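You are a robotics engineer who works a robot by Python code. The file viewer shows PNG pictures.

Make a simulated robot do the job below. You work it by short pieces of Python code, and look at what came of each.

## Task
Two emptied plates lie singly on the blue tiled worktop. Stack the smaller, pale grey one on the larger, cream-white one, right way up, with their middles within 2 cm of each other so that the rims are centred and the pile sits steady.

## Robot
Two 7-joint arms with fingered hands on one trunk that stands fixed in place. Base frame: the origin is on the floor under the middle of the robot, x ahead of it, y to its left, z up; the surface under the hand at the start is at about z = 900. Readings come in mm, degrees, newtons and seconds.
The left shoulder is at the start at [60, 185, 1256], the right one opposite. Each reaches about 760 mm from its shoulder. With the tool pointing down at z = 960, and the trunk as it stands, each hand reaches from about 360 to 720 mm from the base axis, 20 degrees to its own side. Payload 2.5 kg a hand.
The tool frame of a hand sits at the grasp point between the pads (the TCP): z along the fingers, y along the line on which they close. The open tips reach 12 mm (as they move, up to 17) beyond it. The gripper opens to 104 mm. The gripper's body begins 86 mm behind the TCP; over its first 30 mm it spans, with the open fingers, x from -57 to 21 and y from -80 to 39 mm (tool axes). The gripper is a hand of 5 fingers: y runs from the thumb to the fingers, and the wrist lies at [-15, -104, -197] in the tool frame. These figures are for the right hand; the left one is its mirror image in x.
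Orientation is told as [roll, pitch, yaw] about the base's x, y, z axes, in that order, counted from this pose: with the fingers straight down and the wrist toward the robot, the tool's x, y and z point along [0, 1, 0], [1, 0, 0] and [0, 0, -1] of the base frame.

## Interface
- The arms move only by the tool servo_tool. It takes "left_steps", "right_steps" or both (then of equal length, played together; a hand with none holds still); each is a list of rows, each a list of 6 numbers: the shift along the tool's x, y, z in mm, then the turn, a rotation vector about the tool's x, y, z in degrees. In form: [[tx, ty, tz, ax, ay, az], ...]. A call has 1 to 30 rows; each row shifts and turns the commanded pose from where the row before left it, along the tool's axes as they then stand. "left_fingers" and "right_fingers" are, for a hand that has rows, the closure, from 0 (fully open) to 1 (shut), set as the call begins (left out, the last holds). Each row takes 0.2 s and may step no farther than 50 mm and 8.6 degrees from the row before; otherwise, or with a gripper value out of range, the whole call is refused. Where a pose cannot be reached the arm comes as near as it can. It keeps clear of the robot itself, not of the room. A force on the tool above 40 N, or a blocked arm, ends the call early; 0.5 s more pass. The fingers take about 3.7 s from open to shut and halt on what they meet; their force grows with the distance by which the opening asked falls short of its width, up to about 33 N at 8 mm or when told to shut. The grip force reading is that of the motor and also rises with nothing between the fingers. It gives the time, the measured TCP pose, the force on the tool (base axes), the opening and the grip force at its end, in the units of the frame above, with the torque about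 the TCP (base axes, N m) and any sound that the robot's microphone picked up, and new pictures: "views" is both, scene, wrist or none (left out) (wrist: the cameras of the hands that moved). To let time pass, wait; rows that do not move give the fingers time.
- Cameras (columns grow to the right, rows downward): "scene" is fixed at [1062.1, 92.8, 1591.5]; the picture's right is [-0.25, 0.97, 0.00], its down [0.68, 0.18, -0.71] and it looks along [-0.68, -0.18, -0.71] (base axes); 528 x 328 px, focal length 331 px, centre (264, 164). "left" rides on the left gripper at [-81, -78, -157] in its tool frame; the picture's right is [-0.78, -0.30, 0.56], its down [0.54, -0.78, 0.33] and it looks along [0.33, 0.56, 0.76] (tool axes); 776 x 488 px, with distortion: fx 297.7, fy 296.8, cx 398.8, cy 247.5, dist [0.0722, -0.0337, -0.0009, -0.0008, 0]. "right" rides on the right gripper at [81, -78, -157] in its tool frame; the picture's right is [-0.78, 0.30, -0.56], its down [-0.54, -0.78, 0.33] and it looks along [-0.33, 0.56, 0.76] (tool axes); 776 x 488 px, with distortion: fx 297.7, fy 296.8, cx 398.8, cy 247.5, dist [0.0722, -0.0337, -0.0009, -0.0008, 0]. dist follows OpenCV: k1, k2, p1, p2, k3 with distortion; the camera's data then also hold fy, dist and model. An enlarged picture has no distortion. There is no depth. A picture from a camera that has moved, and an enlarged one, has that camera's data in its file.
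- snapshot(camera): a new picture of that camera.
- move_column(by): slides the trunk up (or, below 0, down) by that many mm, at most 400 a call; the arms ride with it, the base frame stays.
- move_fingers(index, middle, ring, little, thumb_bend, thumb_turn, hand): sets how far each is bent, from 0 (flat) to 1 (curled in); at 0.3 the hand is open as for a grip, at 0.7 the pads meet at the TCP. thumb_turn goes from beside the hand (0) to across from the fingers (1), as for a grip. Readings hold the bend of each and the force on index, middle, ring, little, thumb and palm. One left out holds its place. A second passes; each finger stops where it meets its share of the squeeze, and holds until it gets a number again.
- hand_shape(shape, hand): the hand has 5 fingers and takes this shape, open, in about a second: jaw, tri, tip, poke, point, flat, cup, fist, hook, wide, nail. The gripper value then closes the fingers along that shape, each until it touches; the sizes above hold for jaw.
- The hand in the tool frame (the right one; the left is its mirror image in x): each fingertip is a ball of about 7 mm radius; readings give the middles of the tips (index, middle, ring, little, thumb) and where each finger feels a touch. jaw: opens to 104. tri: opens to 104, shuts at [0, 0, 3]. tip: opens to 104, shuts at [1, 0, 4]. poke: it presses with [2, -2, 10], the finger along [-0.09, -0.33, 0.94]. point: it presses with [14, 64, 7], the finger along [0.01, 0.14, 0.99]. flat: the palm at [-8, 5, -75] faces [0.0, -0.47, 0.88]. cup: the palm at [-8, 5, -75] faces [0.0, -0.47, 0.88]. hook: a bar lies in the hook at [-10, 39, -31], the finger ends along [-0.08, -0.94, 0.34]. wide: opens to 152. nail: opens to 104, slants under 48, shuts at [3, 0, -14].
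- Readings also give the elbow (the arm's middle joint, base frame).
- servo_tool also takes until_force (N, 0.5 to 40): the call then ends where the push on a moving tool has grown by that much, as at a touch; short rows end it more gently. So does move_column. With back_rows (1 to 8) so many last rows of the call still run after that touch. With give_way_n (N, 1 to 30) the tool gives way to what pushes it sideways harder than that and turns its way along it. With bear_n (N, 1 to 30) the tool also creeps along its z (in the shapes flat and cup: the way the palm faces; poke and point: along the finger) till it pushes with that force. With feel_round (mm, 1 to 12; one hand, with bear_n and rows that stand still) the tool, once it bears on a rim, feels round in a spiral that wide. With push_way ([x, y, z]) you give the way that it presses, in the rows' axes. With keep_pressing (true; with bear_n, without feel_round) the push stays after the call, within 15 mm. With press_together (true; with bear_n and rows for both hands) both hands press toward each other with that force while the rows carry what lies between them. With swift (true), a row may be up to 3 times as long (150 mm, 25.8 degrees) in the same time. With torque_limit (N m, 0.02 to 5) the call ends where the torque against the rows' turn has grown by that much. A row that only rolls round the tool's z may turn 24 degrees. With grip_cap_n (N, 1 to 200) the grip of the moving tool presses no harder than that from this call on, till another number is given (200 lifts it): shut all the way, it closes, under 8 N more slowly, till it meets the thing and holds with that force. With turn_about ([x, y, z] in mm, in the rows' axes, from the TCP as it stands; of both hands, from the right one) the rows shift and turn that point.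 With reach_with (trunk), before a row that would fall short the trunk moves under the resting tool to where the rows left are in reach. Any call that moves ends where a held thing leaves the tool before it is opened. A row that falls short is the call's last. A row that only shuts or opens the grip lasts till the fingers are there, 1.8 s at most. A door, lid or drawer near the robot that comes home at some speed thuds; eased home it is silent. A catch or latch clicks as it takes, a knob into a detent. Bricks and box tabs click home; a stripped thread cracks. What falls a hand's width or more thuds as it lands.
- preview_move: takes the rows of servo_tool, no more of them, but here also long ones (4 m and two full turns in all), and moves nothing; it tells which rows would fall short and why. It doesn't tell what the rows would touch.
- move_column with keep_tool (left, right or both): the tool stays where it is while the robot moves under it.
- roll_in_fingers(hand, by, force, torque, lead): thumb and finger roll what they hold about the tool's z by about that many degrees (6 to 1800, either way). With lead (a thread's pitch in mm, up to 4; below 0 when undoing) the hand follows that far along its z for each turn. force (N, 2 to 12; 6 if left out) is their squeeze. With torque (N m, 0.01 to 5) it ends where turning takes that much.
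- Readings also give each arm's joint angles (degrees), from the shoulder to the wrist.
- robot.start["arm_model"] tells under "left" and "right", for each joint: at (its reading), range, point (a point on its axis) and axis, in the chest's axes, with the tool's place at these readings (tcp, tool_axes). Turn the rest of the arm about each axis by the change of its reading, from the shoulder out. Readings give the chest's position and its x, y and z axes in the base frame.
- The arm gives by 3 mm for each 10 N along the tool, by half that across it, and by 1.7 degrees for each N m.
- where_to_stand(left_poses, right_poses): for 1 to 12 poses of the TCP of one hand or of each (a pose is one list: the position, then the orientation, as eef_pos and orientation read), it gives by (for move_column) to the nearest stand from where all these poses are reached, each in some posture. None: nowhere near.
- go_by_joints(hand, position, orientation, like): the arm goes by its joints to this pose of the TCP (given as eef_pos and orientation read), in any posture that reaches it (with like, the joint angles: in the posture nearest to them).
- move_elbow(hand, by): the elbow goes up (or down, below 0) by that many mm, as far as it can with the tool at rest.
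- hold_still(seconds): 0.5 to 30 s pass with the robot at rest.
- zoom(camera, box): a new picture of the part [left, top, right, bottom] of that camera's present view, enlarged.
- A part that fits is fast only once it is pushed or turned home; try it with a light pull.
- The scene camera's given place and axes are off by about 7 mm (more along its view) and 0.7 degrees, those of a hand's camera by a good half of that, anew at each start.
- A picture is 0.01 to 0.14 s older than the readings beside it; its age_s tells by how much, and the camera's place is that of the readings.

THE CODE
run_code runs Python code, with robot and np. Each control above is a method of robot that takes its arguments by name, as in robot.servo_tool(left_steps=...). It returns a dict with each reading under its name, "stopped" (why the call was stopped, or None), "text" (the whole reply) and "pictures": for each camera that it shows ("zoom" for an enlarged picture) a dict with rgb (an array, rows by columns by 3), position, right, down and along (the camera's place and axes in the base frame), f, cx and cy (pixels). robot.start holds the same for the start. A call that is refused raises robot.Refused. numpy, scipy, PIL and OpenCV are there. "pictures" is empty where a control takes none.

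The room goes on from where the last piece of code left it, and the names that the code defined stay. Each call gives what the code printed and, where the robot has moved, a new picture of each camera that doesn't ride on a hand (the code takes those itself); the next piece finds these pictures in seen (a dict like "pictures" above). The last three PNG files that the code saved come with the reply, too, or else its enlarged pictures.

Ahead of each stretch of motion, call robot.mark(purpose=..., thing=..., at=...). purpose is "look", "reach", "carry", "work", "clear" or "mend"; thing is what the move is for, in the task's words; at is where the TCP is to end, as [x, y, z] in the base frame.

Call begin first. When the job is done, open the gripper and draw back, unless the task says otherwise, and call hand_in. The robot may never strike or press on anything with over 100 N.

Request:
begin()

```text
The code runs in /workdir/runs/start0.
time_s: 0.0
left_eef_pos: [438.1, 91.1, 1115.3]
left_orientation: [0.0, 0.0, 0.1]
left_force: [-1.2, 0.0, 0.3]
left_torque: [0.02, 0.0, -0.01]
left_opening: 103.8
left_finger_force: 0.1
left_shape: jaw
left_bend: [0.3, 0.3, 0.3, 0.3, 0.3, 0.97]
left_finger forces: [0.0, 0.1, 0.0, 0.0, 0.1, 0.0]
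left_fingertips: [[-5.9, 58.6, 2.5], [11.3, 59.4, 3.5], [28.1, 59.7, -0.4], [42.8, 57.0, -18.6], [0.4, -58.7, 2.6]]
left_joint angles: [83.0, 41.3, -69.2, 122.6, 57.5, -97.8, 73.0]
left_elbow: [272.5, 349.5, 1237.7]
right_eef_pos: [362.6, -269.2, 1188.0]
right_orientation: [0.0, 0.0, 0.0]
right_force: [-0.4, -0.2, 0.3]
right_torque: [-0.02, -0.01, -0.01]
right_opening: 103.6
right_finger_force: 0.0
right_shape: jaw
right_bend: [0.3, 0.3, 0.3, 0.3, 0.3, 0.97]
right_finger forces: [0.1, 0.1, 0.0, 0.0, 0.0, 0.0]
right_fingertips: [[5.5, 58.3, 3.7], [-10.5, 59.1, 3.2], [-27.6, 58.8, -0.1], [-42.8, 57.7, -19.0], [0.8, -59.2, 2.3]]
right_joint angles: [51.6, 76.5, -12.5, 131.1, -98.3, 100.4, -136.5]
right_elbow: [124.4, -446.3, 1226.9]
trunk travel left (down, up): [-651.0, 289.0]
chest position: [0.2, -0.1, 1256.6]
chest axes: [[1.0, 0.0, 0.0], [0.0, 1.0, 0.0], [0.0, 0.0, 1.0]]
at 0 s; pictures: scene
```

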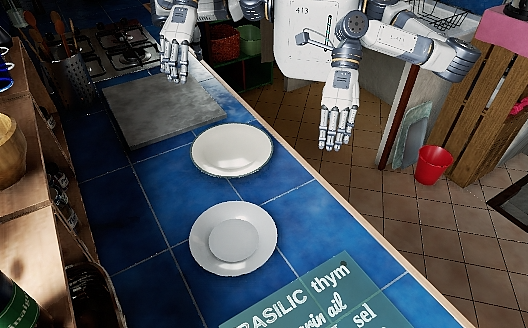

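```python
from PIL import Image
import json
print(robot.start.keys())
print(robot.start['arm_model'])
sc=robot.snapshot(camera='scene')
p=sc['pictures']['scene']
print({k:v for k,v in p.items() if k!='rgb'})
z=robot.zoom(camera='scene',box=[170,105,310,290])
pz=z['pictures']['zoom']
print({k:v for k,v in pz.items() if k!='rgb'}, pz['rgb'].shape)
Image.fromarray(pz['rgb']).save('z1.png')
L=robot.snapshot(camera='left')['pictures']['left']
R=robot.snapshot(camera='right')['pictures']['right']
print({k:v for k,v in L.items() if k!='rgb'})
Image.fromarray(L['rgb']).save('L.png');Image.fromarray(R['rgb']).save('R.png')
```

```text
dict_keys(['stopped', 'text', 'time_s', 'left_eef_pos', 'left_orientation', 'left_force', 'left_torque', 'left_opening', 'left_finger_force', 'left_shape', 'left_bend', 'left_finger forces', 'left_fingertips', 'left_joint angles', 'left_elbow', 'right_eef_pos', 'right_orientation', 'right_force', 'right_torque', 'right_opening', 'right_finger_force', 'right_shape', 'right_bend', 'right_finger forces', 'right_fingertips', 'right_joint angles', 'right_elbow', 'trunk travel left (down, up)', 'chest position', 'chest axes', 'pictures', 'arm_model'])
{'left': {'at': [82.96, 41.28, -69.16, 122.62, 57.46, -97.83, 73.02], 'range': [[-66.0, 170.0], [-23.0, 147.0], [-147.0, 147.0], [2.0, 144.0], [-164.0, 164.0], [-115.0, 115.0], [-172.0, 172.0]], 'point': [[60.0, 126.2, 0.0], [60.0, 185.0, 0.0], [120.4, 238.4, -7.5], [274.5, 349.1, -19.3], [306.6, 273.8, 5.7], [333.1, 106.3, 55.8], [366.2, 106.4, 11.9]], 'axis': [[0.0, -1.0, 0.0], [0.1226, 0.0, 0.9925], [-0.7458, -0.6597, 0.0921], [0.1184, -0.2673, -0.9563], [-0.1501, 0.9472, -0.2834], [-0.7638, -0.2931, -0.575], [-0.6014, -0.0002, 0.7989]], 'slides': [False, False, False, False, False, False, False], 'tcp':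 [437.5, 91.3, -141.5], 'tool_axes': [[-0.001, 1.0, -0.0005], [1.0, 0.001, -0.0005], [-0.0005, -0.0005, -1.0]]}, 'right': {'at': [51.62, 76.51, -12.47, 131.06, -98.27, 100.41, -136.55], 'range': [[-66.0, 170.0], [-23.0, 147.0], [-147.0, 147.0], [2.0, 144.0], [-164.0, 164.0], [-115.0, 115.0], [-172.0, 172.0]], 'point': [[60.0, -126.2, 0.0], [60.0, -185.0, 0.0], [74.8, -263.8, -11.7], [124.8, -446.5, -26.4], [176.0, -404.2, 27.5], [257.5, -284.6, 129.0], [290.6, -284.6, 85.1]], 'axis': [[0.0, -1.0, 0.0], [-0.6209, 0.0, -0.7839], [0.1829, -0.9724, -0.1449], [-0.6103, -0.2279, 0.7587], [0.461, 0.6767, 0.574], [-0.5497, 0.7256, -0.4139], [0.6019, 0.0005, -0.7986]], 'slides': [False, False, False, False, False, False, False], 'tcp': [362.0, -269.5, -68.2], 'tool_axes': [[-0.0007, 1.0, 0.0], [1.0, 0.0007, 0.0001], [0.0001, 0.0, -1.0]]}}
{'position': array([1062.1,   92.8, 1591.5]), 'right': array([-0.2539,  0.9672,  0.    ]), 'down': array([ 0.6844,  0.1797, -0.7066]), 'along': array([-0.6835, -0.1794, -0.7076]), 'f': 331.4, 'cx': 264.0, 'cy': 164.0, 'age_s': 0.031}
{'position': array([1062.1,   92.8, 1591.5]), 'right': array([-0.2539,  0.9672,  0.    ]), 'down': array([ 0.6844,  0.1797, -0.7066]), 'along': array([-0.6835, -0.1794, -0.7076]), 'f': 587.5, 'cx': 306.6, 'cy': 104.6, 'age_s': 0.031} (328, 528, 3)
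{'position': array([ 359.4,   10.6, 1274.7]), 'right': array([-0.2937, -0.7781, -0.5553]), 'down': array([-0.7785,  0.5318, -0.3333]), 'along': array([ 0.5546,  0.3345, -0.762 ]), 'f': 297.7, 'cx': 398.8, 'cy': 247.5, 'fy': 296.8, 'dist': array([ 0.0722, -0.0337, -0.0009, -0.0008,  0.    ]), 'model': 'radial', 'age_s': 0.044}
at 0 s; pictures: z1.png, L.png, R.png
```

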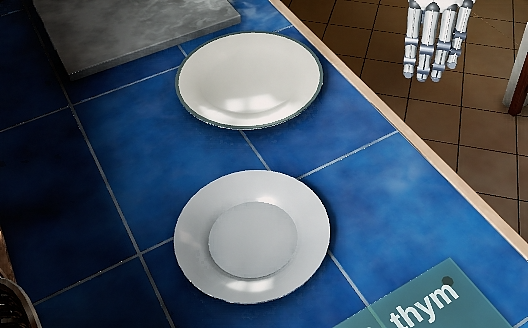

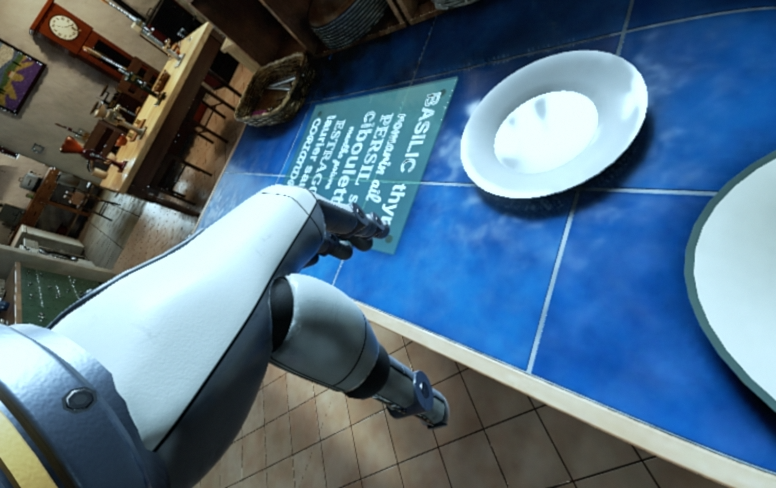

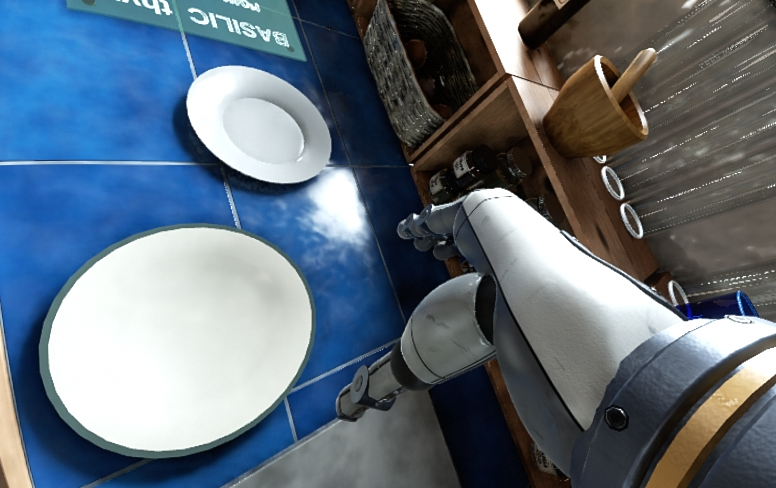

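```python
import cv2
def zoom(cam,box,name=None):
    p=robot.zoom(camera=cam,box=box)['pictures']['zoom']
    if name: Image.fromarray(p['rgb']).save(name)
    return p
zs=zoom('scene',[170,195,298,283],'zs.png')
zl=zoom('left',[430,35,690,215],'zl.png')
zr=zoom('right',[150,55,370,200],'zr.png')
for p in (zs,zl,zr): print({k:v for k,v in p.items() if k!='rgb'},p['rgb'].shape)
```

```text
{'position': array([1062.1,   92.8, 1591.5]), 'right': array([-0.2539,  0.9672,  0.    ]), 'down': array([ 0.6844,  0.1797, -0.7066]), 'along': array([-0.6835, -0.1794, -0.7076]), 'f': 1235.1, 'cx': 375.8, 'cy': -115.5, 'age_s': 0.031} (328, 528, 3)
{'position': array([ 359.4,   10.6, 1274.7]), 'right': array([-0.2937, -0.7781, -0.5553]), 'down': array([-0.7785,  0.5318, -0.3333]), 'along': array([ 0.5546,  0.3345, -0.762 ]), 'f': 824.7, 'cx': -44.4, 'cy': 573.7, 'age_s': 0.044} (487, 776, 3)
{'position': array([ 282.9, -188.4, 1345.1]), 'right': array([ 0.2966, -0.7753,  0.5577]), 'down': array([-0.7758, -0.5361, -0.3327]), 'along': array([ 0.5569, -0.3341, -0.7605]), 'f': 1019.3, 'cx': 847.0, 'cy': 644.3, 'age_s': 0.029} (487, 776, 3)
at 0 s; pictures: zs.png, zl.png, zr.png
```

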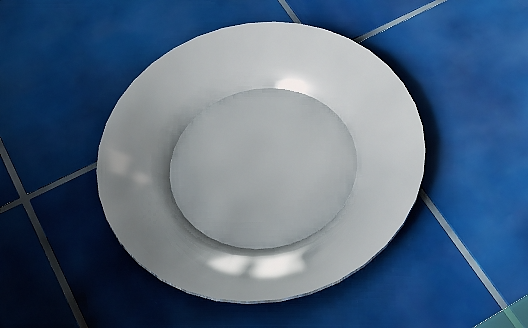

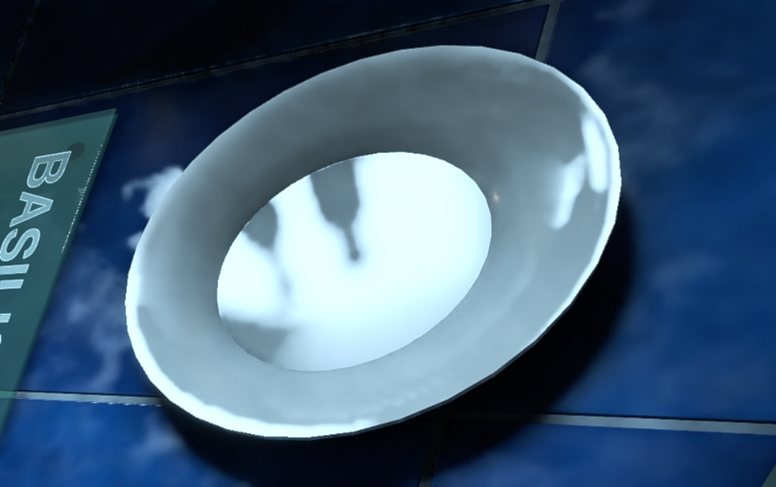

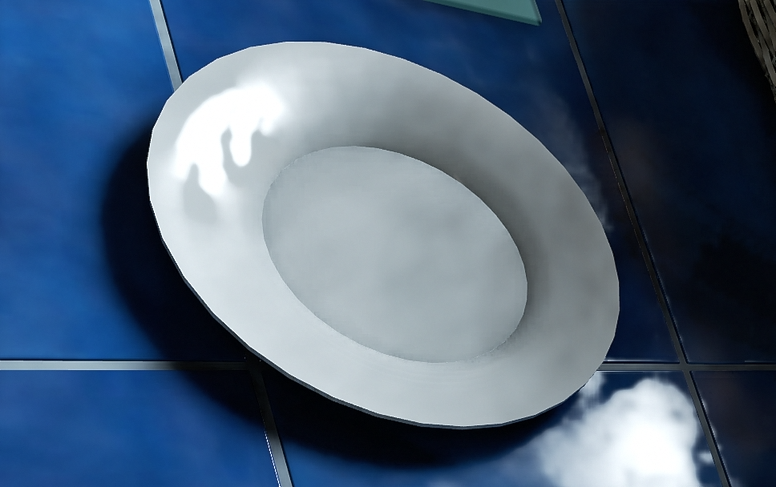

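```python
from scipy.optimize import least_squares
def ray(p,uv):
    uv=np.atleast_2d(np.array(uv,float))
    if 'dist' in p and p.get('dist') is not None:
        K=np.array([[p['f'],0,p['cx']],[0,p.get('fy',p['f']),p['cy']],[0,0,1]])
        n=cv2.undistortPoints(uv.reshape(-1,1,2),K,np.array(p['dist'])).reshape(-1,2)
    else:
        n=(uv-[p['cx'],p['cy']])/p['f']
    d=n[:,:1]*p['right']+n[:,1:]*p['down']+p['along']
    return d/np.linalg.norm(d,axis=1,keepdims=True)
def onz(p,uv,z):
    d=ray(p,uv); t=(z-p['position'][2])/d[:,2]
    return p['position']+d*t[:,None]
def proj(p,X):
    X=np.atleast_2d(np.array(X,float))-p['position']
    c=np.stack([X@p['right'],X@p['down'],X@p['along']],1)
    if 'dist' in p and p.get('dist') is not None:
        K=np.array([[p['f'],0,p['cx']],[0,p.get('fy',p['f']),p['cy']],[0,0,1]])
        return cv2.projectPoints(c,np.zeros(3),np.zeros(3),K,np.array(p['dist']))[0].reshape(-1,2)
    return c[:,:2]/c[:,2:]*p['f']+[p['cx'],p['cy']]
def tri(obs):
    A=np.zeros((3,3));b=np.zeros(3)
    for p,uv in obs:
        d=ray(p,uv)[0];M=np.eye(3)-np.outer(d,d);A+=M;b+=M@p['position']
    X=np.linalg.solve(A,b)
    return X,[np.linalg.norm(np.cross(ray(p,uv)[0],X-p['position'])).round(1) for p,uv in obs]
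def circ(P):
    A=np.c_[2*P[:,:2],np.ones(len(P))];s=np.linalg.lstsq(A,(P[:,:2]**2).sum(1),rcond=None)[0]
    r=np.sqrt(s[2]+s[0]**2+s[1]**2)
    return s[:2],r,np.std(np.linalg.norm(P[:,:2]-s[:2],axis=1))
rs=[(275,22),(220,28),(170,51),(130,86),(104,130),(97,175),(105,218),(135,262),(175,288),(220,300),(265,301),(310,291),(355,267),(395,234),(420,190),(425,148),(412,98),(380,57),(335,32)]
rl=[(445,45),(380,53),(310,78),(240,118),(185,170),(140,240),(125,305),(135,360),(170,405),(225,432),(290,437),(370,426),(450,396),(520,353),(580,290),(612,230),(621,175),(608,120),(570,77),(515,53)]
rr=[(305,41),(245,48),(195,73),(163,108),(147,165),(155,220),(185,280),(235,335),(300,382),(380,414),(460,427),(530,415),(580,390),(610,345),(620,295),(607,235),(565,165),(505,111),(440,74),(375,51)]
ws=[(270,88),(225,97),(188,125),(170,170),(180,213),(210,240),(255,249),(305,237),(342,205),(357,163),(345,123),(312,96)]
wl=[(395,152),(340,160),(285,187),(240,230),(218,290),(232,342),(285,370),(345,367),(410,338),(465,288),(491,225),(478,183),(445,160)]
wr=[(350,146),(300,157),(270,185),(263,225),(280,275),(325,322),(380,351),(440,363),(495,348),(522,315),(527,280),(505,225),(460,182),(405,155)]
for z in (900,910,920,930,940):
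    print(z,[ (c.round(1),round(r,1),round(s,2)) for c,r,s in [circ(onz(p,u,z)) for p,u in ((zs,rs),(zl,rl),(zr,rr))]])
for z in (900,910,920):
    print('w',z,[ (c.round(1),round(r,1),round(s,2)) for c,r,s in [circ(onz(p,u,z)) for p,u in ((zs,ws),(zl,wl),(zr,wr))]])
print(tri([(zs,(24,199)),(zl,(554,3)),(zr,(686,367))]))
print(tri([(zl,(441,411)),(zr,(251,366)),(pz,(276,181))]))
zs2=zoom('scene',[176,113,288,187],'zs2.png')
zr2=zoom('right',[10,205,345,475],'zr2.png')
```

```text
900 [(array([648.4, -92.7]), np.float64(106.0), np.float64(0.9)), (array([673.7, -91.6]), np.float64(115.4), np.float64(0.61)), (array([667.7, -77.8]), np.float64(111.3), np.float64(0.71))]
910 [(array([654.4, -90. ]), np.float64(104.5), np.float64(0.88)), (array([665.3, -88.8]), np.float64(112.3), np.float64(0.59)), (array([659.1, -80.3]), np.float64(108.8), np.float64(0.69))]
920 [(array([660.4, -87.3]), np.float64(102.9), np.float64(0.87)), (array([656.9, -86.1]), np.float64(109.2), np.float64(0.58)), (array([650.4, -82.8]), np.float64(106.3), np.float64(0.68))]
930 [(array([666.4, -84.7]), np.float64(101.4), np.float64(0.86)), (array([648.5, -83.4]), np.float64(106.2), np.float64(0.56)), (array([641.8, -85.3]), np.float64(103.8), np.float64(0.66))]
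940 [(array([672.4, -82. ]), np.float64(99.9), np.float64(0.84)), (array([640.1, -80.7]), np.float64(103.1), np.float64(0.55)), (array([633.1, -87.7]), np.float64(101.3), np.float64(0.64))]
w 900 [(array([659.3, -88. ]), np.float64(60.2), np.float64(0.64)), (array([659. , -86.7]), np.float64(63.7), np.float64(0.72)), (array([652.4, -82.2]), np.float64(61.9), np.float64(0.29))]
w 910 [(array([665.1, -85.4]), np.float64(59.3), np.float64(0.64)), (array([651. , -84.1]), np.float64(62.0), np.float64(0.71)), (array([644.1, -84.6]), np.float64(60.5), np.float64(0.28))]
w 920 [(array([670.9, -82.8]), np.float64(58.4), np.float64(0.63)), (array([643. , -81.5]), np.float64(60.3), np.float64(0.69)), (array([635.8, -87. ]), np.float64(59.1), np.float64(0.28))]
(array([ 716.74584943, -230.09145105,  892.38107054]), [np.float64(1.1), np.float64(3.5), np.float64(3.2)])
(array([555.11789812, -76.20453062, 897.68415716]), [np.float64(3.1), np.float64(8.5), np.float64(10.4)])
at 0 s; pictures: zs2.png, zr2.png
```

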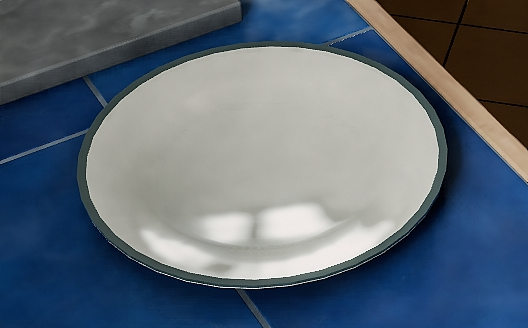

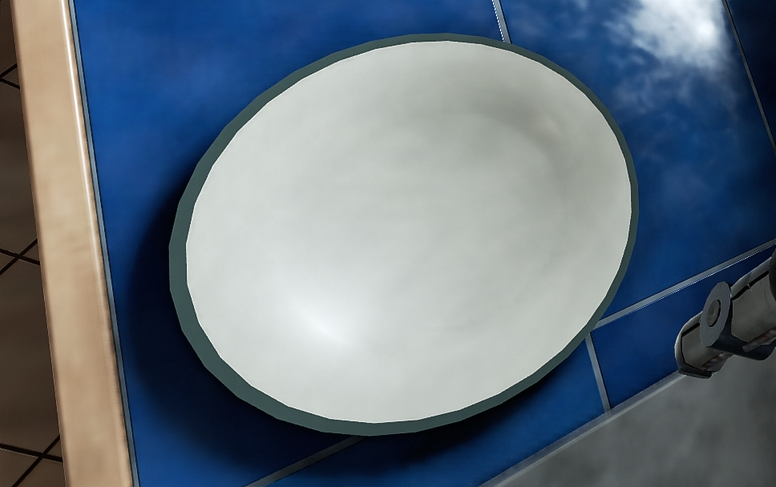

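```python
bs=[(275,41),(220,46),(165,63),(115,95),(87,132),(77,172),(88,215),(125,254),(180,278),(245,287),(310,281),(370,256),(415,220),(442,180),(447,145),(432,105),(395,71),(340,48)]
br=[(445,33),(380,40),(310,63),(250,102),(205,155),(178,210),(168,265),(178,320),(215,378),(280,420),(370,436),(450,424),(530,386),(590,330),(627,265),(639,200),(628,140),(597,93),(550,58),(500,39)]
for z in (910,920,930):
    print(z,[ (c.round(1),round(r,1),round(s,2)) for c,r,s in [circ(onz(p,u,z)) for p,u in ((zs2,bs),(zr2,br))]])
h1=zoom('scene',[290,65,390,160],'h1.png')
h2=zoom('scene',[130,0,230,90],'h2.png')
h3=zoom('right',[320,170,560,440],'h3.png')
for n in ('h1','h2'):
    im=Image.open(n+'.png'); im.resize((im.width*2,im.height*2),Image.LANCZOS).save(n+'.png')
```

```text
910 [(array([ 359.5, -193.8]), np.float64(126.2), np.float64(1.05)), (array([ 347.1, -182.5]), np.float64(131.6), np.float64(0.81))]
920 [(array([ 369.8, -189.6]), np.float64(124.4), np.float64(1.04)), (array([ 345.6, -182.6]), np.float64(128.5), np.float64(0.79))]
930 [(array([ 380.2, -185.4]), np.float64(122.5), np.float64(1.02)), (array([ 344.2, -182.8]), np.float64(125.5), np.float64(0.77))]
at 0 s; pictures: h3.png, h1.png, h2.png
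```

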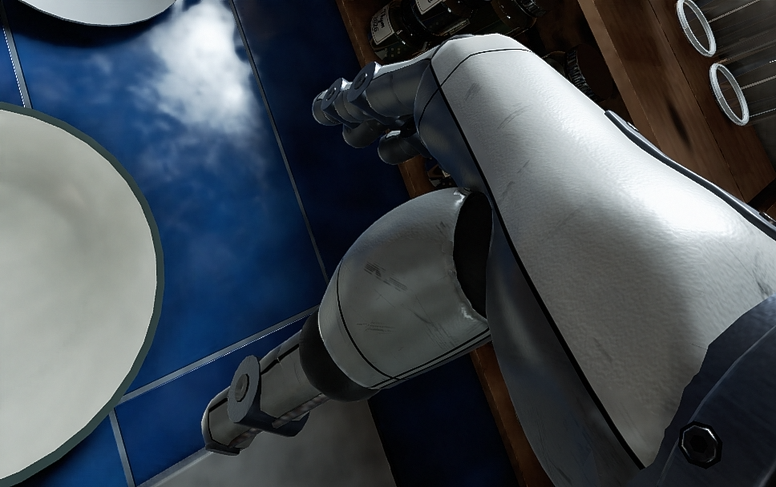

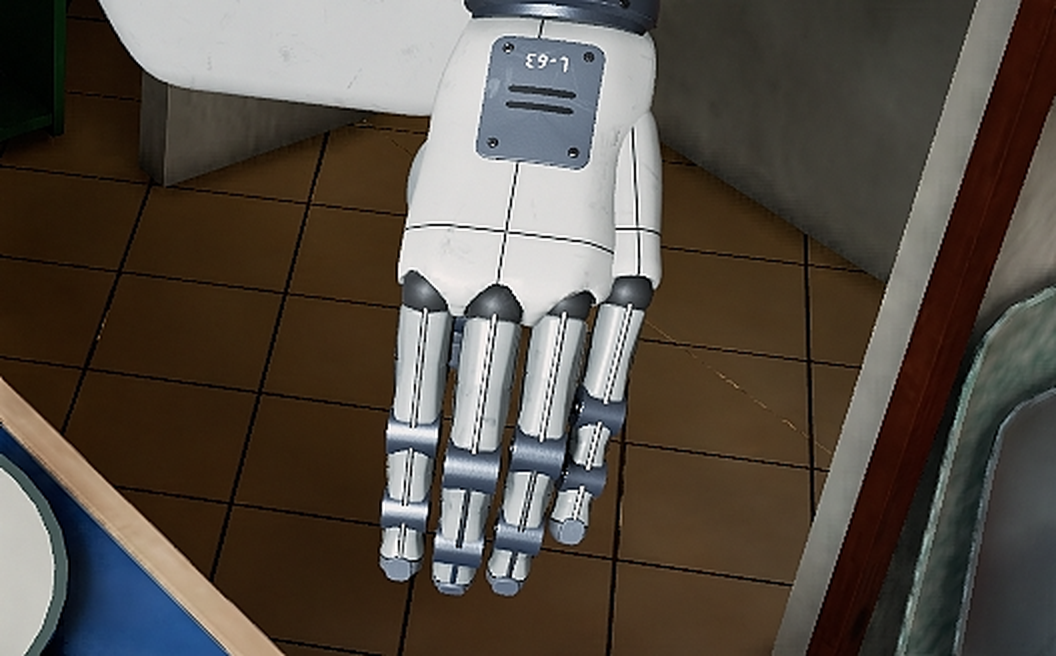

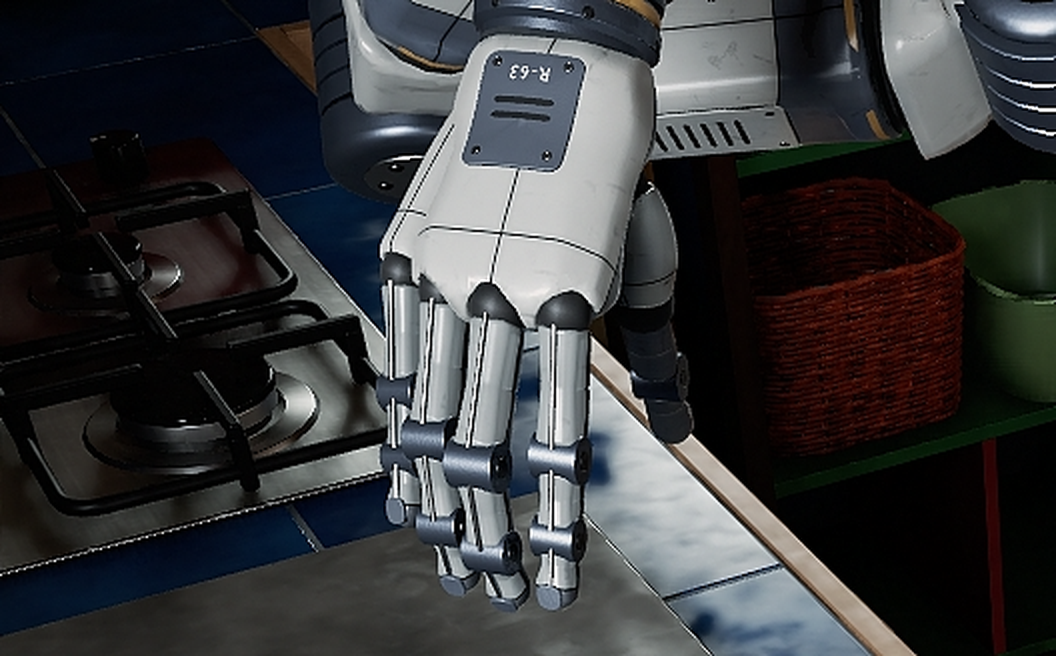

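```python
f1=zoom('right',[385,190,485,270],'f1.png')
f2=zoom('right',[320,320,460,435],'f2.png')
f3=zoom('left',[295,180,415,280],'f3.png')
```

```text
at 0 s; pictures: f1.png, f2.png, f3.png
```

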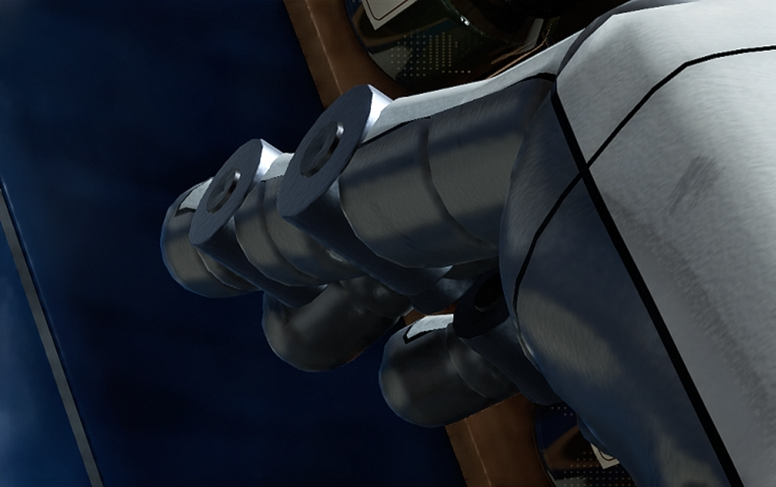

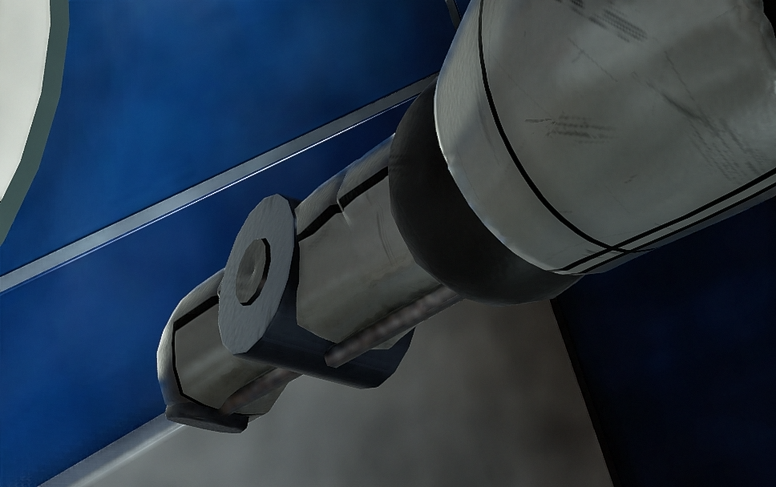

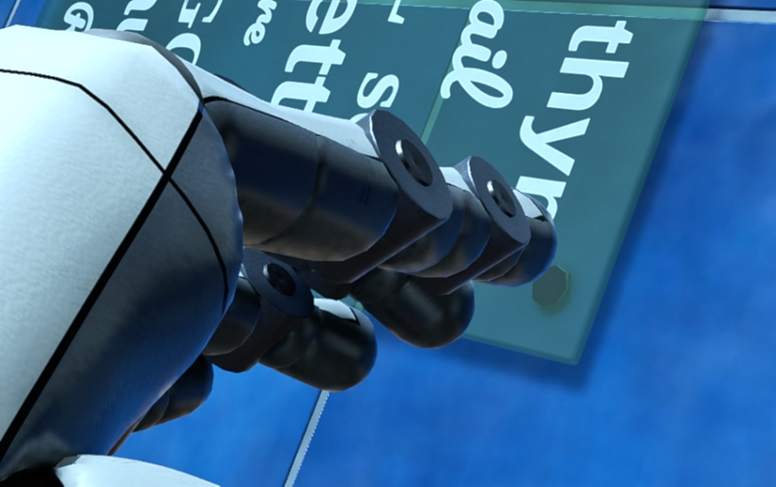

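```python
from scipy.spatial.transform import Rotation as Rot
np.set_printoptions(suppress=True,precision=2,linewidth=160)
R0=np.array([[0,1,0],[1,0,0],[0,0,-1.]]).T
def Rm(o): return Rot.from_euler('xyz',o,degrees=True).as_matrix()@R0
def ori(Rr): return Rot.from_matrix(Rr@R0.T).as_euler('xyz',degrees=True)
st=robot.start
def pose(r,h): return np.array(r[h+'_eef_pos'],float),Rm(r[h+'_orientation'])
def tips(r,h):
    p,Rr=pose(r,h); return p+np.array(r[h+'_fingertips'])@Rr.T
def intool(p,r,h,mirror=False):
    t,Rr=pose(r,h); q=dict(p); M=np.array([-1,1,1]) if mirror else np.ones(3)
    q['position']=(Rr.T@(p['position']-t))*M
    for k in('right','down','along'): q[k]=(Rr.T@p[k])*M
    return q
print('tips in f1',proj(f1,tips(st,'right')));print('f2',proj(f2,tips(st,'right')));print('f3',proj(f3,tips(st,'left')))
print('h1',2*proj(h1,tips(st,'left')));print('h2',2*proj(h2,tips(st,'right')))
F1=intool(f1,st,'right');F2=intool(f2,st,'right');H1=intool(h1,st,'left',True);H2=intool(h2,st,'right')
def onx(p,uv,x):
    d=ray(p,uv)[0];return p['position']+d*(x-p['position'][0])/d[0]
for n,a,b,c in (('PIP',(323,148),(386,437),(589,462)),('DIP',(226,190),(381,514),(585,540)),('tip',(210,245),(400,562),(556,590))):
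    print(n,tri([(F1,a),(H1,np.array(b)/2),(H2,np.array(c)/2)]))
for n,a,c in (('thIP',(250,271),(685,370)),('thtip',(220,365),(672,424)),('thMCP',(500,190),(647,315))):
    print(n,tri([(F2,a),(H2,np.array(c)/2)]))
```

```text
tips in f1 [[ 246.73  243.4 ]
 [ 346.84  307.37]
 [ 461.39  372.57]
 [ 653.3   395.65]
 [ -67.55 1259.93]]
f2 [[ 481.15 -390.42]
 [ 552.72 -344.68]
 [ 634.61 -298.06]
 [ 771.82 -281.56]
 [ 256.45  336.35]]
f3 [[ 543.79  243.17]
 [ 463.55  301.46]
 [ 370.21  347.8 ]
 [ 224.93  373.82]
 [ 789.79 1060.15]]
h1 [[432.49 525.96]
 [486.2  539.01]
 [541.8  539.24]
 [600.69 497.16]
 [491.64 316.74]]
h2 [[584.02 537.86]
 [537.61 531.32]
 [488.19 515.03]
 [435.49 454.52]
 [705.39 370.21]]
PIP (array([ 16.74,  54.52, -24.49]), [np.float64(3.9), np.float64(8.2), np.float64(5.9)])
DIP (array([14.75, 62.61, -0.53]), [np.float64(3.6), np.float64(7.7), np.float64(5.8)])
tip (array([ 5.96, 67.87, 15.17]), [np.float64(3.3), np.float64(8.4), np.float64(7.6)])
thIP (array([  0.59, -51.93,   0.83]), [np.float64(4.4), np.float64(4.4)])
thtip (array([-12.1 , -60.21,  27.1 ]), [np.float64(4.0), np.float64(4.0)])
thMCP (array([ -8.48, -38.34, -26.67]), [np.float64(0.0), np.float64(0.0)])
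at 0 s; pictures: none, as the robot has not moved
```

```python
for p in (zs,zs2,pz,h1,h2): p['cam']='scene';p['Rt']=np.eye(3)
for p in (zl,f3,L): p['cam']='left';p['Rt']=pose(st,'left')[1]
for p in (zr,zr2,f1,f2,R,h3): p['cam']='right';p['Rt']=pose(st,'right')[1]
CI={'scene':0,'left':6,'right':12}
def adj(p,x):
    e=x[CI[p['cam']]:CI[p['cam']]+6];q=dict(p);Rt=p['Rt']
    q['position']=p['position']+Rt@e[:3];D=Rot.from_rotvec(Rt@e[3:],degrees=True).as_matrix()
    for k in('right','down','along'): q[k]=D@p[k]
    return q
lines={'L1':[(zs,[(282,0),(297,22),(425,197),(510,312)]),(zr,[(155,0),(177,85),(255,380),(280,485)]),(zr2,[(495,0),(506,40),(590,345),(607,408)]),(zs2,[(87,80),(105,104),(241,291),(267,326)]),(zl,[(25,395),(155,401),(560,419),(770,428)])],
'L2':[(zs,[(0,209),(95,168),(358,40),(443,0)]),(zr,[(0,365),(200,366),(620,367),(770,367)]),(zl,[(553,8),(542,55),(441,420),(428,485)]),(pz,[(35,303),(395,132)]),(L,[(530,370),(555,275)])],
'L3':[(zs2,[(0,162),(85,132),(330,42),(368,30)]),(zr2,[(250,485),(355,440),(600,324),(770,245)])],
'L4':[(zs,[(0,143),(24,199),(80,326)]),(zr,[(558,0),(686,367),(728,485)]),(zl,[(554,3)]),(pz,[(72,107),(140,253),(175,326)])]}
circles={'rim':[(zs,rs),(zl,rl),(zr,rr)],'well':[(zs,ws),(zl,wl),(zr,wr)],'big':[(zs2,bs),(zr2,br),(L,[(775,151),(730,182),(700,215),(685,255),(688,297),(707,337),(737,375),(775,412)])]}
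points={'G1':[(zl,(117,110)),(zr,(541,24))],'G2':[(f3,(580,364)),(pz,(451,258))],'dot':[(f3,(550,288)),(pz,(447,281))]}
tr,tl=tips(st,'right'),tips(st,'left')
known=[(f1,(212,243),tr[0]),(f1,(314,318),tr[1]),(f1,(432,374),tr[2]),(f2,(222,355),tr[4]),(f3,(513,240),tl[0]),(f3,(429,302),tl[1]),(f3,(332,346),tl[2]),
 (h1,(200,280),tl[0]),(h1,(226.5,287),tl[1]),(h1,(253,286.5),tl[2]),(h1,(285,261),tl[3]),(h2,(278,295),tr[0]),(h2,(254,295),tr[1]),(h2,(229,287),tr[2]),(h2,(336,211),tr[4])]
def bundle(verbose=True):
    x0=[0]*18+[897];idx={}
    for k,o in lines.items():
        P=np.vstack([onz(p,u,897) for p,u in o])[:,:2];c=P.mean(0);v=np.linalg.svd(P-c)[2][1]
        idx[k]=len(x0);x0+=[np.arctan2(v[1],v[0]),v@c]
    for k,o in circles.items():
        c,r,_=circ(onz(o[0][0],o[0][1],910));idx[k]=len(x0);x0+=[c[0],c[1],910,r]
    for k,o in points.items():
        idx[k]=len(x0);x0+=list(tri(o)[0])
    def res(x):
        r=[x[:18]/np.array([6,6,6,.7,.7,.7]+[3.5,3.5,3.5,.4,.4,.4]*2)]
        for k,o in lines.items():
            a,d=x[idx[k]:idx[k]+2]
            for p,u in o: r.append((onz(adj(p,x),u,x[18])[:,:2]@[np.cos(a),np.sin(a)]-d)/0.7)
        for k,o in circles.items():
            c=x[idx[k]:idx[k]+4]
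            for p,u in o: r.append((np.linalg.norm(onz(adj(p,x),u,c[2])[:,:2]-c[:2],axis=1)-c[3])/1.0)
        for k,o in points.items():
            for p,u in o:
                q=adj(p,x);r.append(np.cross(ray(q,u)[0],x[idx[k]:idx[k]+3]-q['position'])/1.0)
        for p,u,X in known:
            q=adj(p,x);r.append(np.cross(ray(q,u)[0],X-q['position'])/1.0)
        return np.concatenate(r)
    s=least_squares(res,np.array(x0,float),loss='soft_l1')
    sd=np.sqrt(np.diag(np.linalg.inv(s.jac.T@s.jac)))
    if verbose:
        print('rms',np.sqrt(np.mean(s.fun**2)),'cams',s.x[:18].reshape(3,6),'z0',s.x[18],sd[18])
        for k in circles: print(k,s.x[idx[k]:idx[k]+4],sd[idx[k]:idx[k]+4])
        for k in points: print(k,s.x[idx[k]:idx[k]+3])
        for k in lines: print(k,np.degrees(s.x[idx[k]]),s.x[idx[k]+1])
    return s.x,idx
X,idx=bundle()
F1=intool(adj(f1,X),st,'right');F2=intool(adj(f2,X),st,'right');H1=intool(adj(h1,X),st,'left',True);H2=intool(adj(h2,X),st,'right')
for n,a,b,c in (('PIP',(323,148),(386,437),(589,462)),('DIP',(226,190),(381,514),(585,540)),('tip',(210,245),(400,562),(556,590))):
    print(n,tri([(F1,a),(H1,np.array(b)/2),(H2,np.array(c)/2)]))
for n,a,c in (('thIP',(250,271),(685,370)),('thtip',(220,365),(672,424)),('thMCP',(500,190),(647,315))):
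    print(n,tri([(F2,a),(H2,np.array(c)/2)]))
```

```text
rms 0.8298015473193029 cams [[ 2.3   3.23  3.87 -0.51  0.82 -0.92]
 [ 0.32  3.72  7.12  0.45 -0.22  0.29]
 [-5.43  4.05 -1.83  0.46  0.24 -0.36]] z0 901.8214848445767 1.0781063157430817
rim [645.83 -85.27 924.55 104.66] [0.86 0.72 1.1  0.26]
well [646.04 -85.31 907.07  60.76] [0.89 0.73 1.14 0.23]
big [ 345.17 -185.95  924.7   127.59] [0.91 0.77 1.15 0.38]
G1 [846.17 -53.65 908.38]
G2 [614.59 177.76 906.52]
dot [648.27 176.95 905.25]
L1 135.12301339234435 -439.96244931053525
L2 -134.95869895386917 -336.02125914954
L3 -135.22953958880305 -2.121634889582702
L4 135.10414198632614 -658.8420521679787
PIP (array([ 16.87,  43.41, -35.77]), [np.float64(1.5), np.float64(1.6), np.float64(2.1)])
DIP (array([ 14.87,  52.13, -12.16]), [np.float64(1.4), np.float64(1.9), np.float64(2.3)])
tip (array([ 6.19, 57.84,  3.33]), [np.float64(0.1), np.float64(0.5), np.float64(0.5)])
thIP (array([ 11.49, -53.49, -22.63]), [np.float64(0.3), np.float64(0.3)])
thtip (array([ -0.34, -60.41,   2.21]), [np.float64(0.7), np.float64(0.7)])
thMCP (array([  3.78, -41.91, -48.36]), [np.float64(2.5), np.float64(2.5)])
at 0 s; pictures: none, as the robot has not moved
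```

```python
dd=lambda P:(P[:,0]-P[:,1])/2**.5
S0=dict(sc['pictures']['scene']);S0['cam']='scene';S0['Rt']=np.eye(3)
P=onz(adj(R,X),[(410,165),(350,10)],901);print('shelf foot',P,dd(P))
P=onz(adj(zr2,X),[(10,0),(55,487)],901);print('edge',P,dd(P))
P=onz(adj(zs2,X),[(242,24),(0,104)],901);print('board foot',P)
for z in (910,915,920): print(z,onz(adj(zs2,X),[(241,3),(0,82)],z),onz(adj(zr2,X),[(480,487),(675,375)],z))
def hand_pose(h,C,half,z,rho=30):
    s=1 if h=='left' else -1
    return [C[0],C[1]+s*half,z,-s*rho,0,0]
Cs=X[idx['rim']:idx['rim']+2];Cb=X[idx['big']:idx['big']+2]
print(Rm(hand_pose('left',Cs,102,920)[3:]))
r=robot.where_to_stand(left_poses=[[float(v) for v in hand_pose('left',C,hf,z)] for C,hf,z in((Cs,120,920),(Cs,100,920),(Cs,100,970),(Cb,100,970),(Cb,100,925))],
 right_poses=[[float(v) for v in hand_pose('right',C,hf,z)] for C,hf,z in((Cs,120,920),(Cs,100,920),(Cs,100,970),(Cb,100,970),(Cb,100,925))])
print(r['text'])
t1=zoom('scene',[170,0,400,140],'t1.png');im=Image.open('t1.png'); im.resize((im.width*2,im.height*2),Image.LANCZOS).save('t1.png')
im=Image.fromarray((255*(S0['rgb']/255.)**.6).astype('uint8')); im.resize((im.width*2,im.height*2),Image.LANCZOS).save('t2.png')
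```

```text
shelf foot [[ 817.14 -335.08  901.  ]
 [1108.62  -35.53  901.  ]] [814.75 809.04]
edge [[ 349.22   65.09  901.  ]
 [ 168.03 -113.11  901.  ]] [200.91 198.8 ]
board foot [[ 176.65 -259.1   901.  ]
 [ 313.42 -402.96  901.  ]]
910 [[ 161.7  -264.12  910.  ]
 [ 299.26 -407.65  910.  ]] [[ 212.12 -292.25  910.  ]
 [ 306.68 -388.09  910.  ]]
915 [[ 168.28 -261.49  915.  ]
 [ 304.84 -403.98  915.  ]] [[ 212.98 -291.13  915.  ]
 [ 306.46 -385.87  915.  ]]
920 [[ 174.87 -258.87  920.  ]
 [ 310.42 -400.3   920.  ]] [[ 213.83 -290.    920.  ]
 [ 306.23 -383.65  920.  ]]
[[ 0.    1.    0.  ]
 [ 0.87  0.   -0.5 ]
 [-0.5   0.   -0.87]]
by: -100.0
at 0 s; pictures: scene, t1.png, t2.png
```

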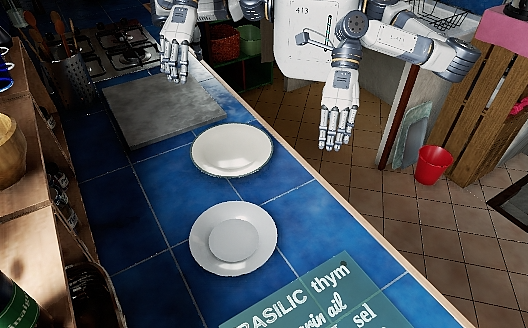

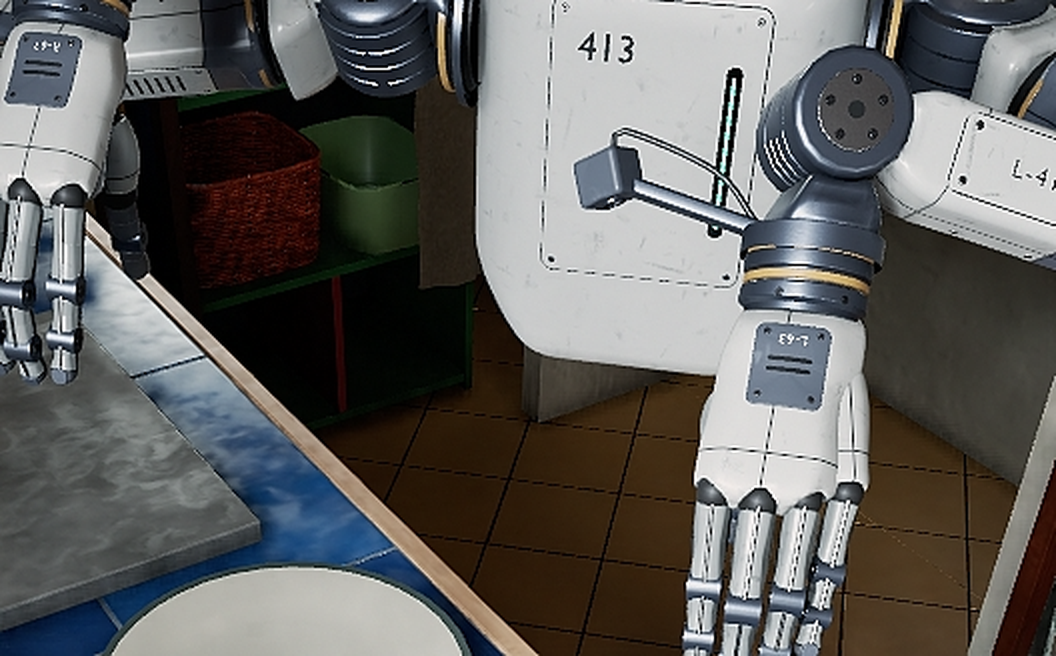

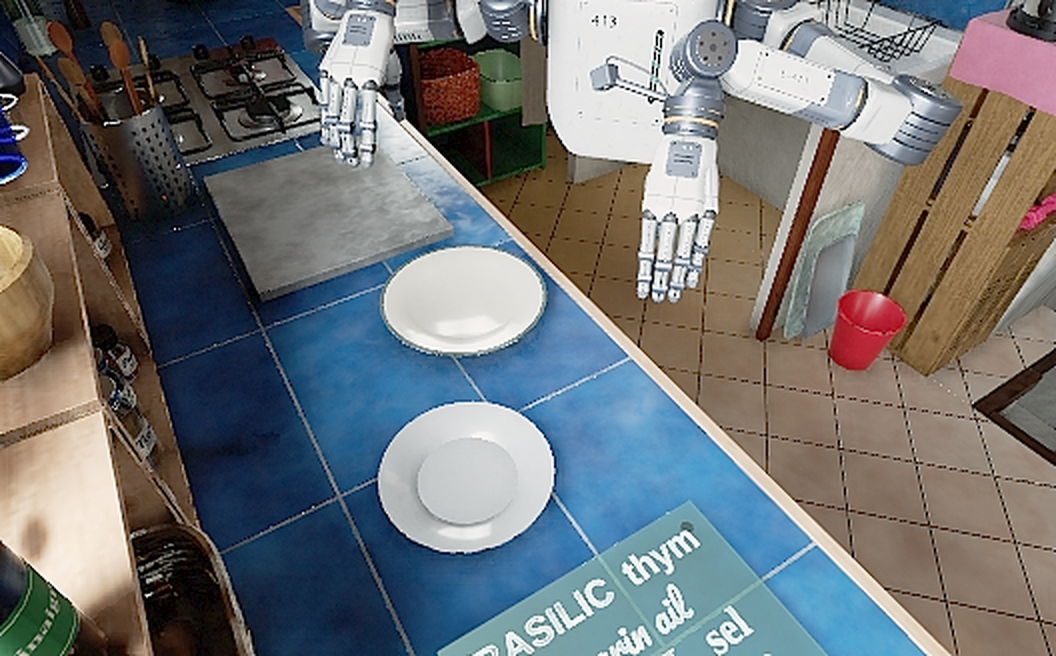

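```python
from scipy.spatial.transform import Slerp
def rows_from(p,Rr,poses):
    out=[]
    for q,Rq in poses:
        out.append([float(v) for v in np.r_[Rr.T@(q-p),Rot.from_matrix(Rr.T@Rq).as_rotvec(degrees=True)]]);p,Rr=q,Rq
    return out
def ease(n):
    t=np.arange(1,n+1)/n;return t*t*(3-2*t)
def line(r,h,goal,n):
    p,Rr=pose(r,h);q=np.array(goal[:3],float);Rq=Rm(goal[3:]);sl=Slerp([0,1],Rot.from_matrix([Rr,Rq]))
    return rows_from(p,Rr,[(p+(q-p)*s,sl(min(s,1)).as_matrix()) for s in ease(n)])
def show(r):
    print('t',r['time_s'],'stopped',r['stopped'],'chest',r.get('chest position'))
    for h in('left','right'):
        print(h,{k:r[h+'_'+k] for k in('eef_pos','orientation','force','torque','opening','finger forces','bend','fingertips','joint angles','elbow')})
robot.mark(purpose='reach',thing='smaller, pale grey plate',at=[float(v) for v in hand_pose('right',Cs,122,960)[:3]])
robot.hand_shape(shape='tip',hand='left');robot.hand_shape(shape='tip',hand='right')
r=robot.move_column(by=-100);show(r)
ls=line(r,'left',hand_pose('left',Cs,122,960),14);rs_=line(r,'right',hand_pose('right',Cs,122,960),14)
print(robot.preview_move(left_steps=ls,right_steps=rs_)['text'])
t1=zoom('scene',[270,80,390,190],'t1.png');im=Image.open('t1.png'); im.resize((im.width*2,im.height*2),Image.LANCZOS).save('t1.png')
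```

```text
t 3.6 stopped None chest [-0.0, -1.1, 1155.8]
left {'eef_pos': [437.5, 91.1, 1015.5], 'orientation': [0.0, 0.0, 0.1], 'force': [0.3, -0.5, -0.8], 'torque': [-0.02, -0.04, -0.01], 'opening': 104.1, 'finger forces': [0.0, 0.0, 0.1, 0.0, 0.1, 0.1], 'bend': [0.3, 0.93, 0.95, 0.96, 0.3, 0.97], 'fingertips': [[0.2, 58.1, 1.8], [9.4, -2.8, -47.5], [25.0, -6.4, -55.5], [36.1, -8.0, -61.7], [0.0, -60.7, 2.2]], 'joint angles': [83.4, 41.3, -69.2, 122.5, 57.8, -97.8, 73.0], 'elbow': [273.7, 350.2, 1137.9]}
right {'eef_pos': [361.8, -268.7, 1088.5], 'orientation': [0.0, 0.0, 0.1], 'force': [-0.7, 1.0, 0.2], 'torque': [0.0, -0.01, -0.02], 'opening': 104.1, 'finger forces': [0.0, 0.0, 0.0, 0.1, 0.0, 0.1], 'bend': [0.3, 0.93, 0.95, 0.96, 0.3, 0.97], 'fingertips': [[0.5, 57.7, 2.7], [-10.2, -4.0, -47.1], [-24.8, -7.7, -55.2], [-36.3, -7.9, -60.7], [-0.7, -60.2, 2.0]], 'joint angles': [52.3, 76.5, -13.0, 130.9, -98.1, 100.4, -136.6], 'elbow': [124.6, -448.2, 1128.8]}
every row is in reach
left fingertips at the last pose, as now bent (base frame): [[704.0, 36.0, 958.0], [643.0, 68.0, 996.0], [639.0, 86.0, 994.0], [638.0, 99.0, 994.0], [586.0, 36.0, 958.0]]
right fingertips at the last pose, as now bent (base frame): [[704.0, -207.0, 958.0], [642.0, -240.0, 996.0], [639.0, -258.0, 995.0], [638.0, -270.0, 994.0], [586.0, -207.0, 958.0]]
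at 4 s; pictures: scene, t1.png
```

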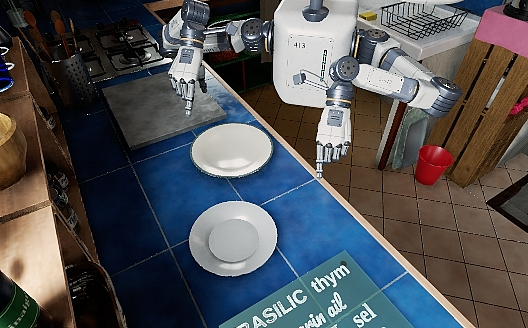

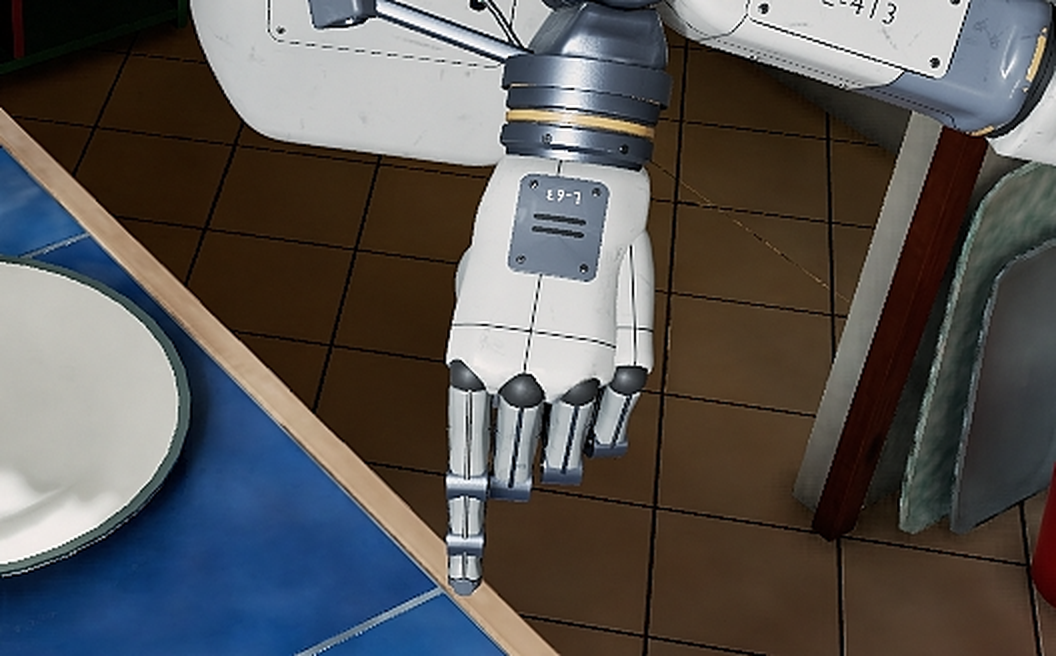

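```python
RHO=38
ls=line(r,'left',hand_pose('left',Cs,124,955,RHO),14);rs_=line(r,'right',hand_pose('right',Cs,124,955,RHO),14)
def chain(h,seq):
    ps=[hand_pose(h,C,hf,z,RHO) for C,hf,z in seq];ps=[(np.array(p[:3]),Rm(p[3:])) for p in ps]
    return rows_from(ps[0][0],ps[0][1],ps[1:])
seq=[(Cs,124,955),(Cs,118,922),(Cs,106,922),(Cs,106,965),((Cs+Cb)/2,106,965),(Cb,106,965),(Cb,106,930),(Cb,140,980)]
pv=robot.preview_move(left_steps=ls+chain('left',seq),right_steps=rs_+chain('right',seq))['text'];print(pv)
if pv.startswith('every row'):
    robot.mark(purpose='reach',thing='smaller, pale grey plate',at=[float(v) for v in hand_pose('right',Cs,124,955)[:3]])
    r=robot.servo_tool(left_steps=ls,right_steps=rs_,left_fingers=0.3,right_fingers=0.3);show(r)
    r1=r
    L1=robot.snapshot(camera='left')['pictures']['left'];R1=robot.snapshot(camera='right')['pictures']['right']
    Image.fromarray(L1['rgb']).save('L.png');Image.fromarray(R1['rgb']).save('R.png')
```

```text
right hand would fall short: row 13, 14, 15, 16 (row 13: joint 7 at its end (1 is at the shoulder); short by 5.0 mm and 1.0 degrees; another posture of the arm reaches the last pose; with reach_with the robot looks for a place from which the rows are in reach)
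left fingertips at the last pose, as now bent (base frame): [[403.0, -47.0, 978.0], [342.0, -10.0, 1011.0], [338.0, 8.0, 1007.0], [337.0, 20.0, 1005.0], [285.0, -47.0, 978.0]]
right fingertips at the last pose, as now bent (base frame): [[403.0, -325.0, 978.0], [341.0, -363.0, 1011.0], [338.0, -380.0, 1008.0], [337.0, -393.0, 1006.0], [285.0, -325.0, 978.0]]
at 4 s; pictures: scene
```

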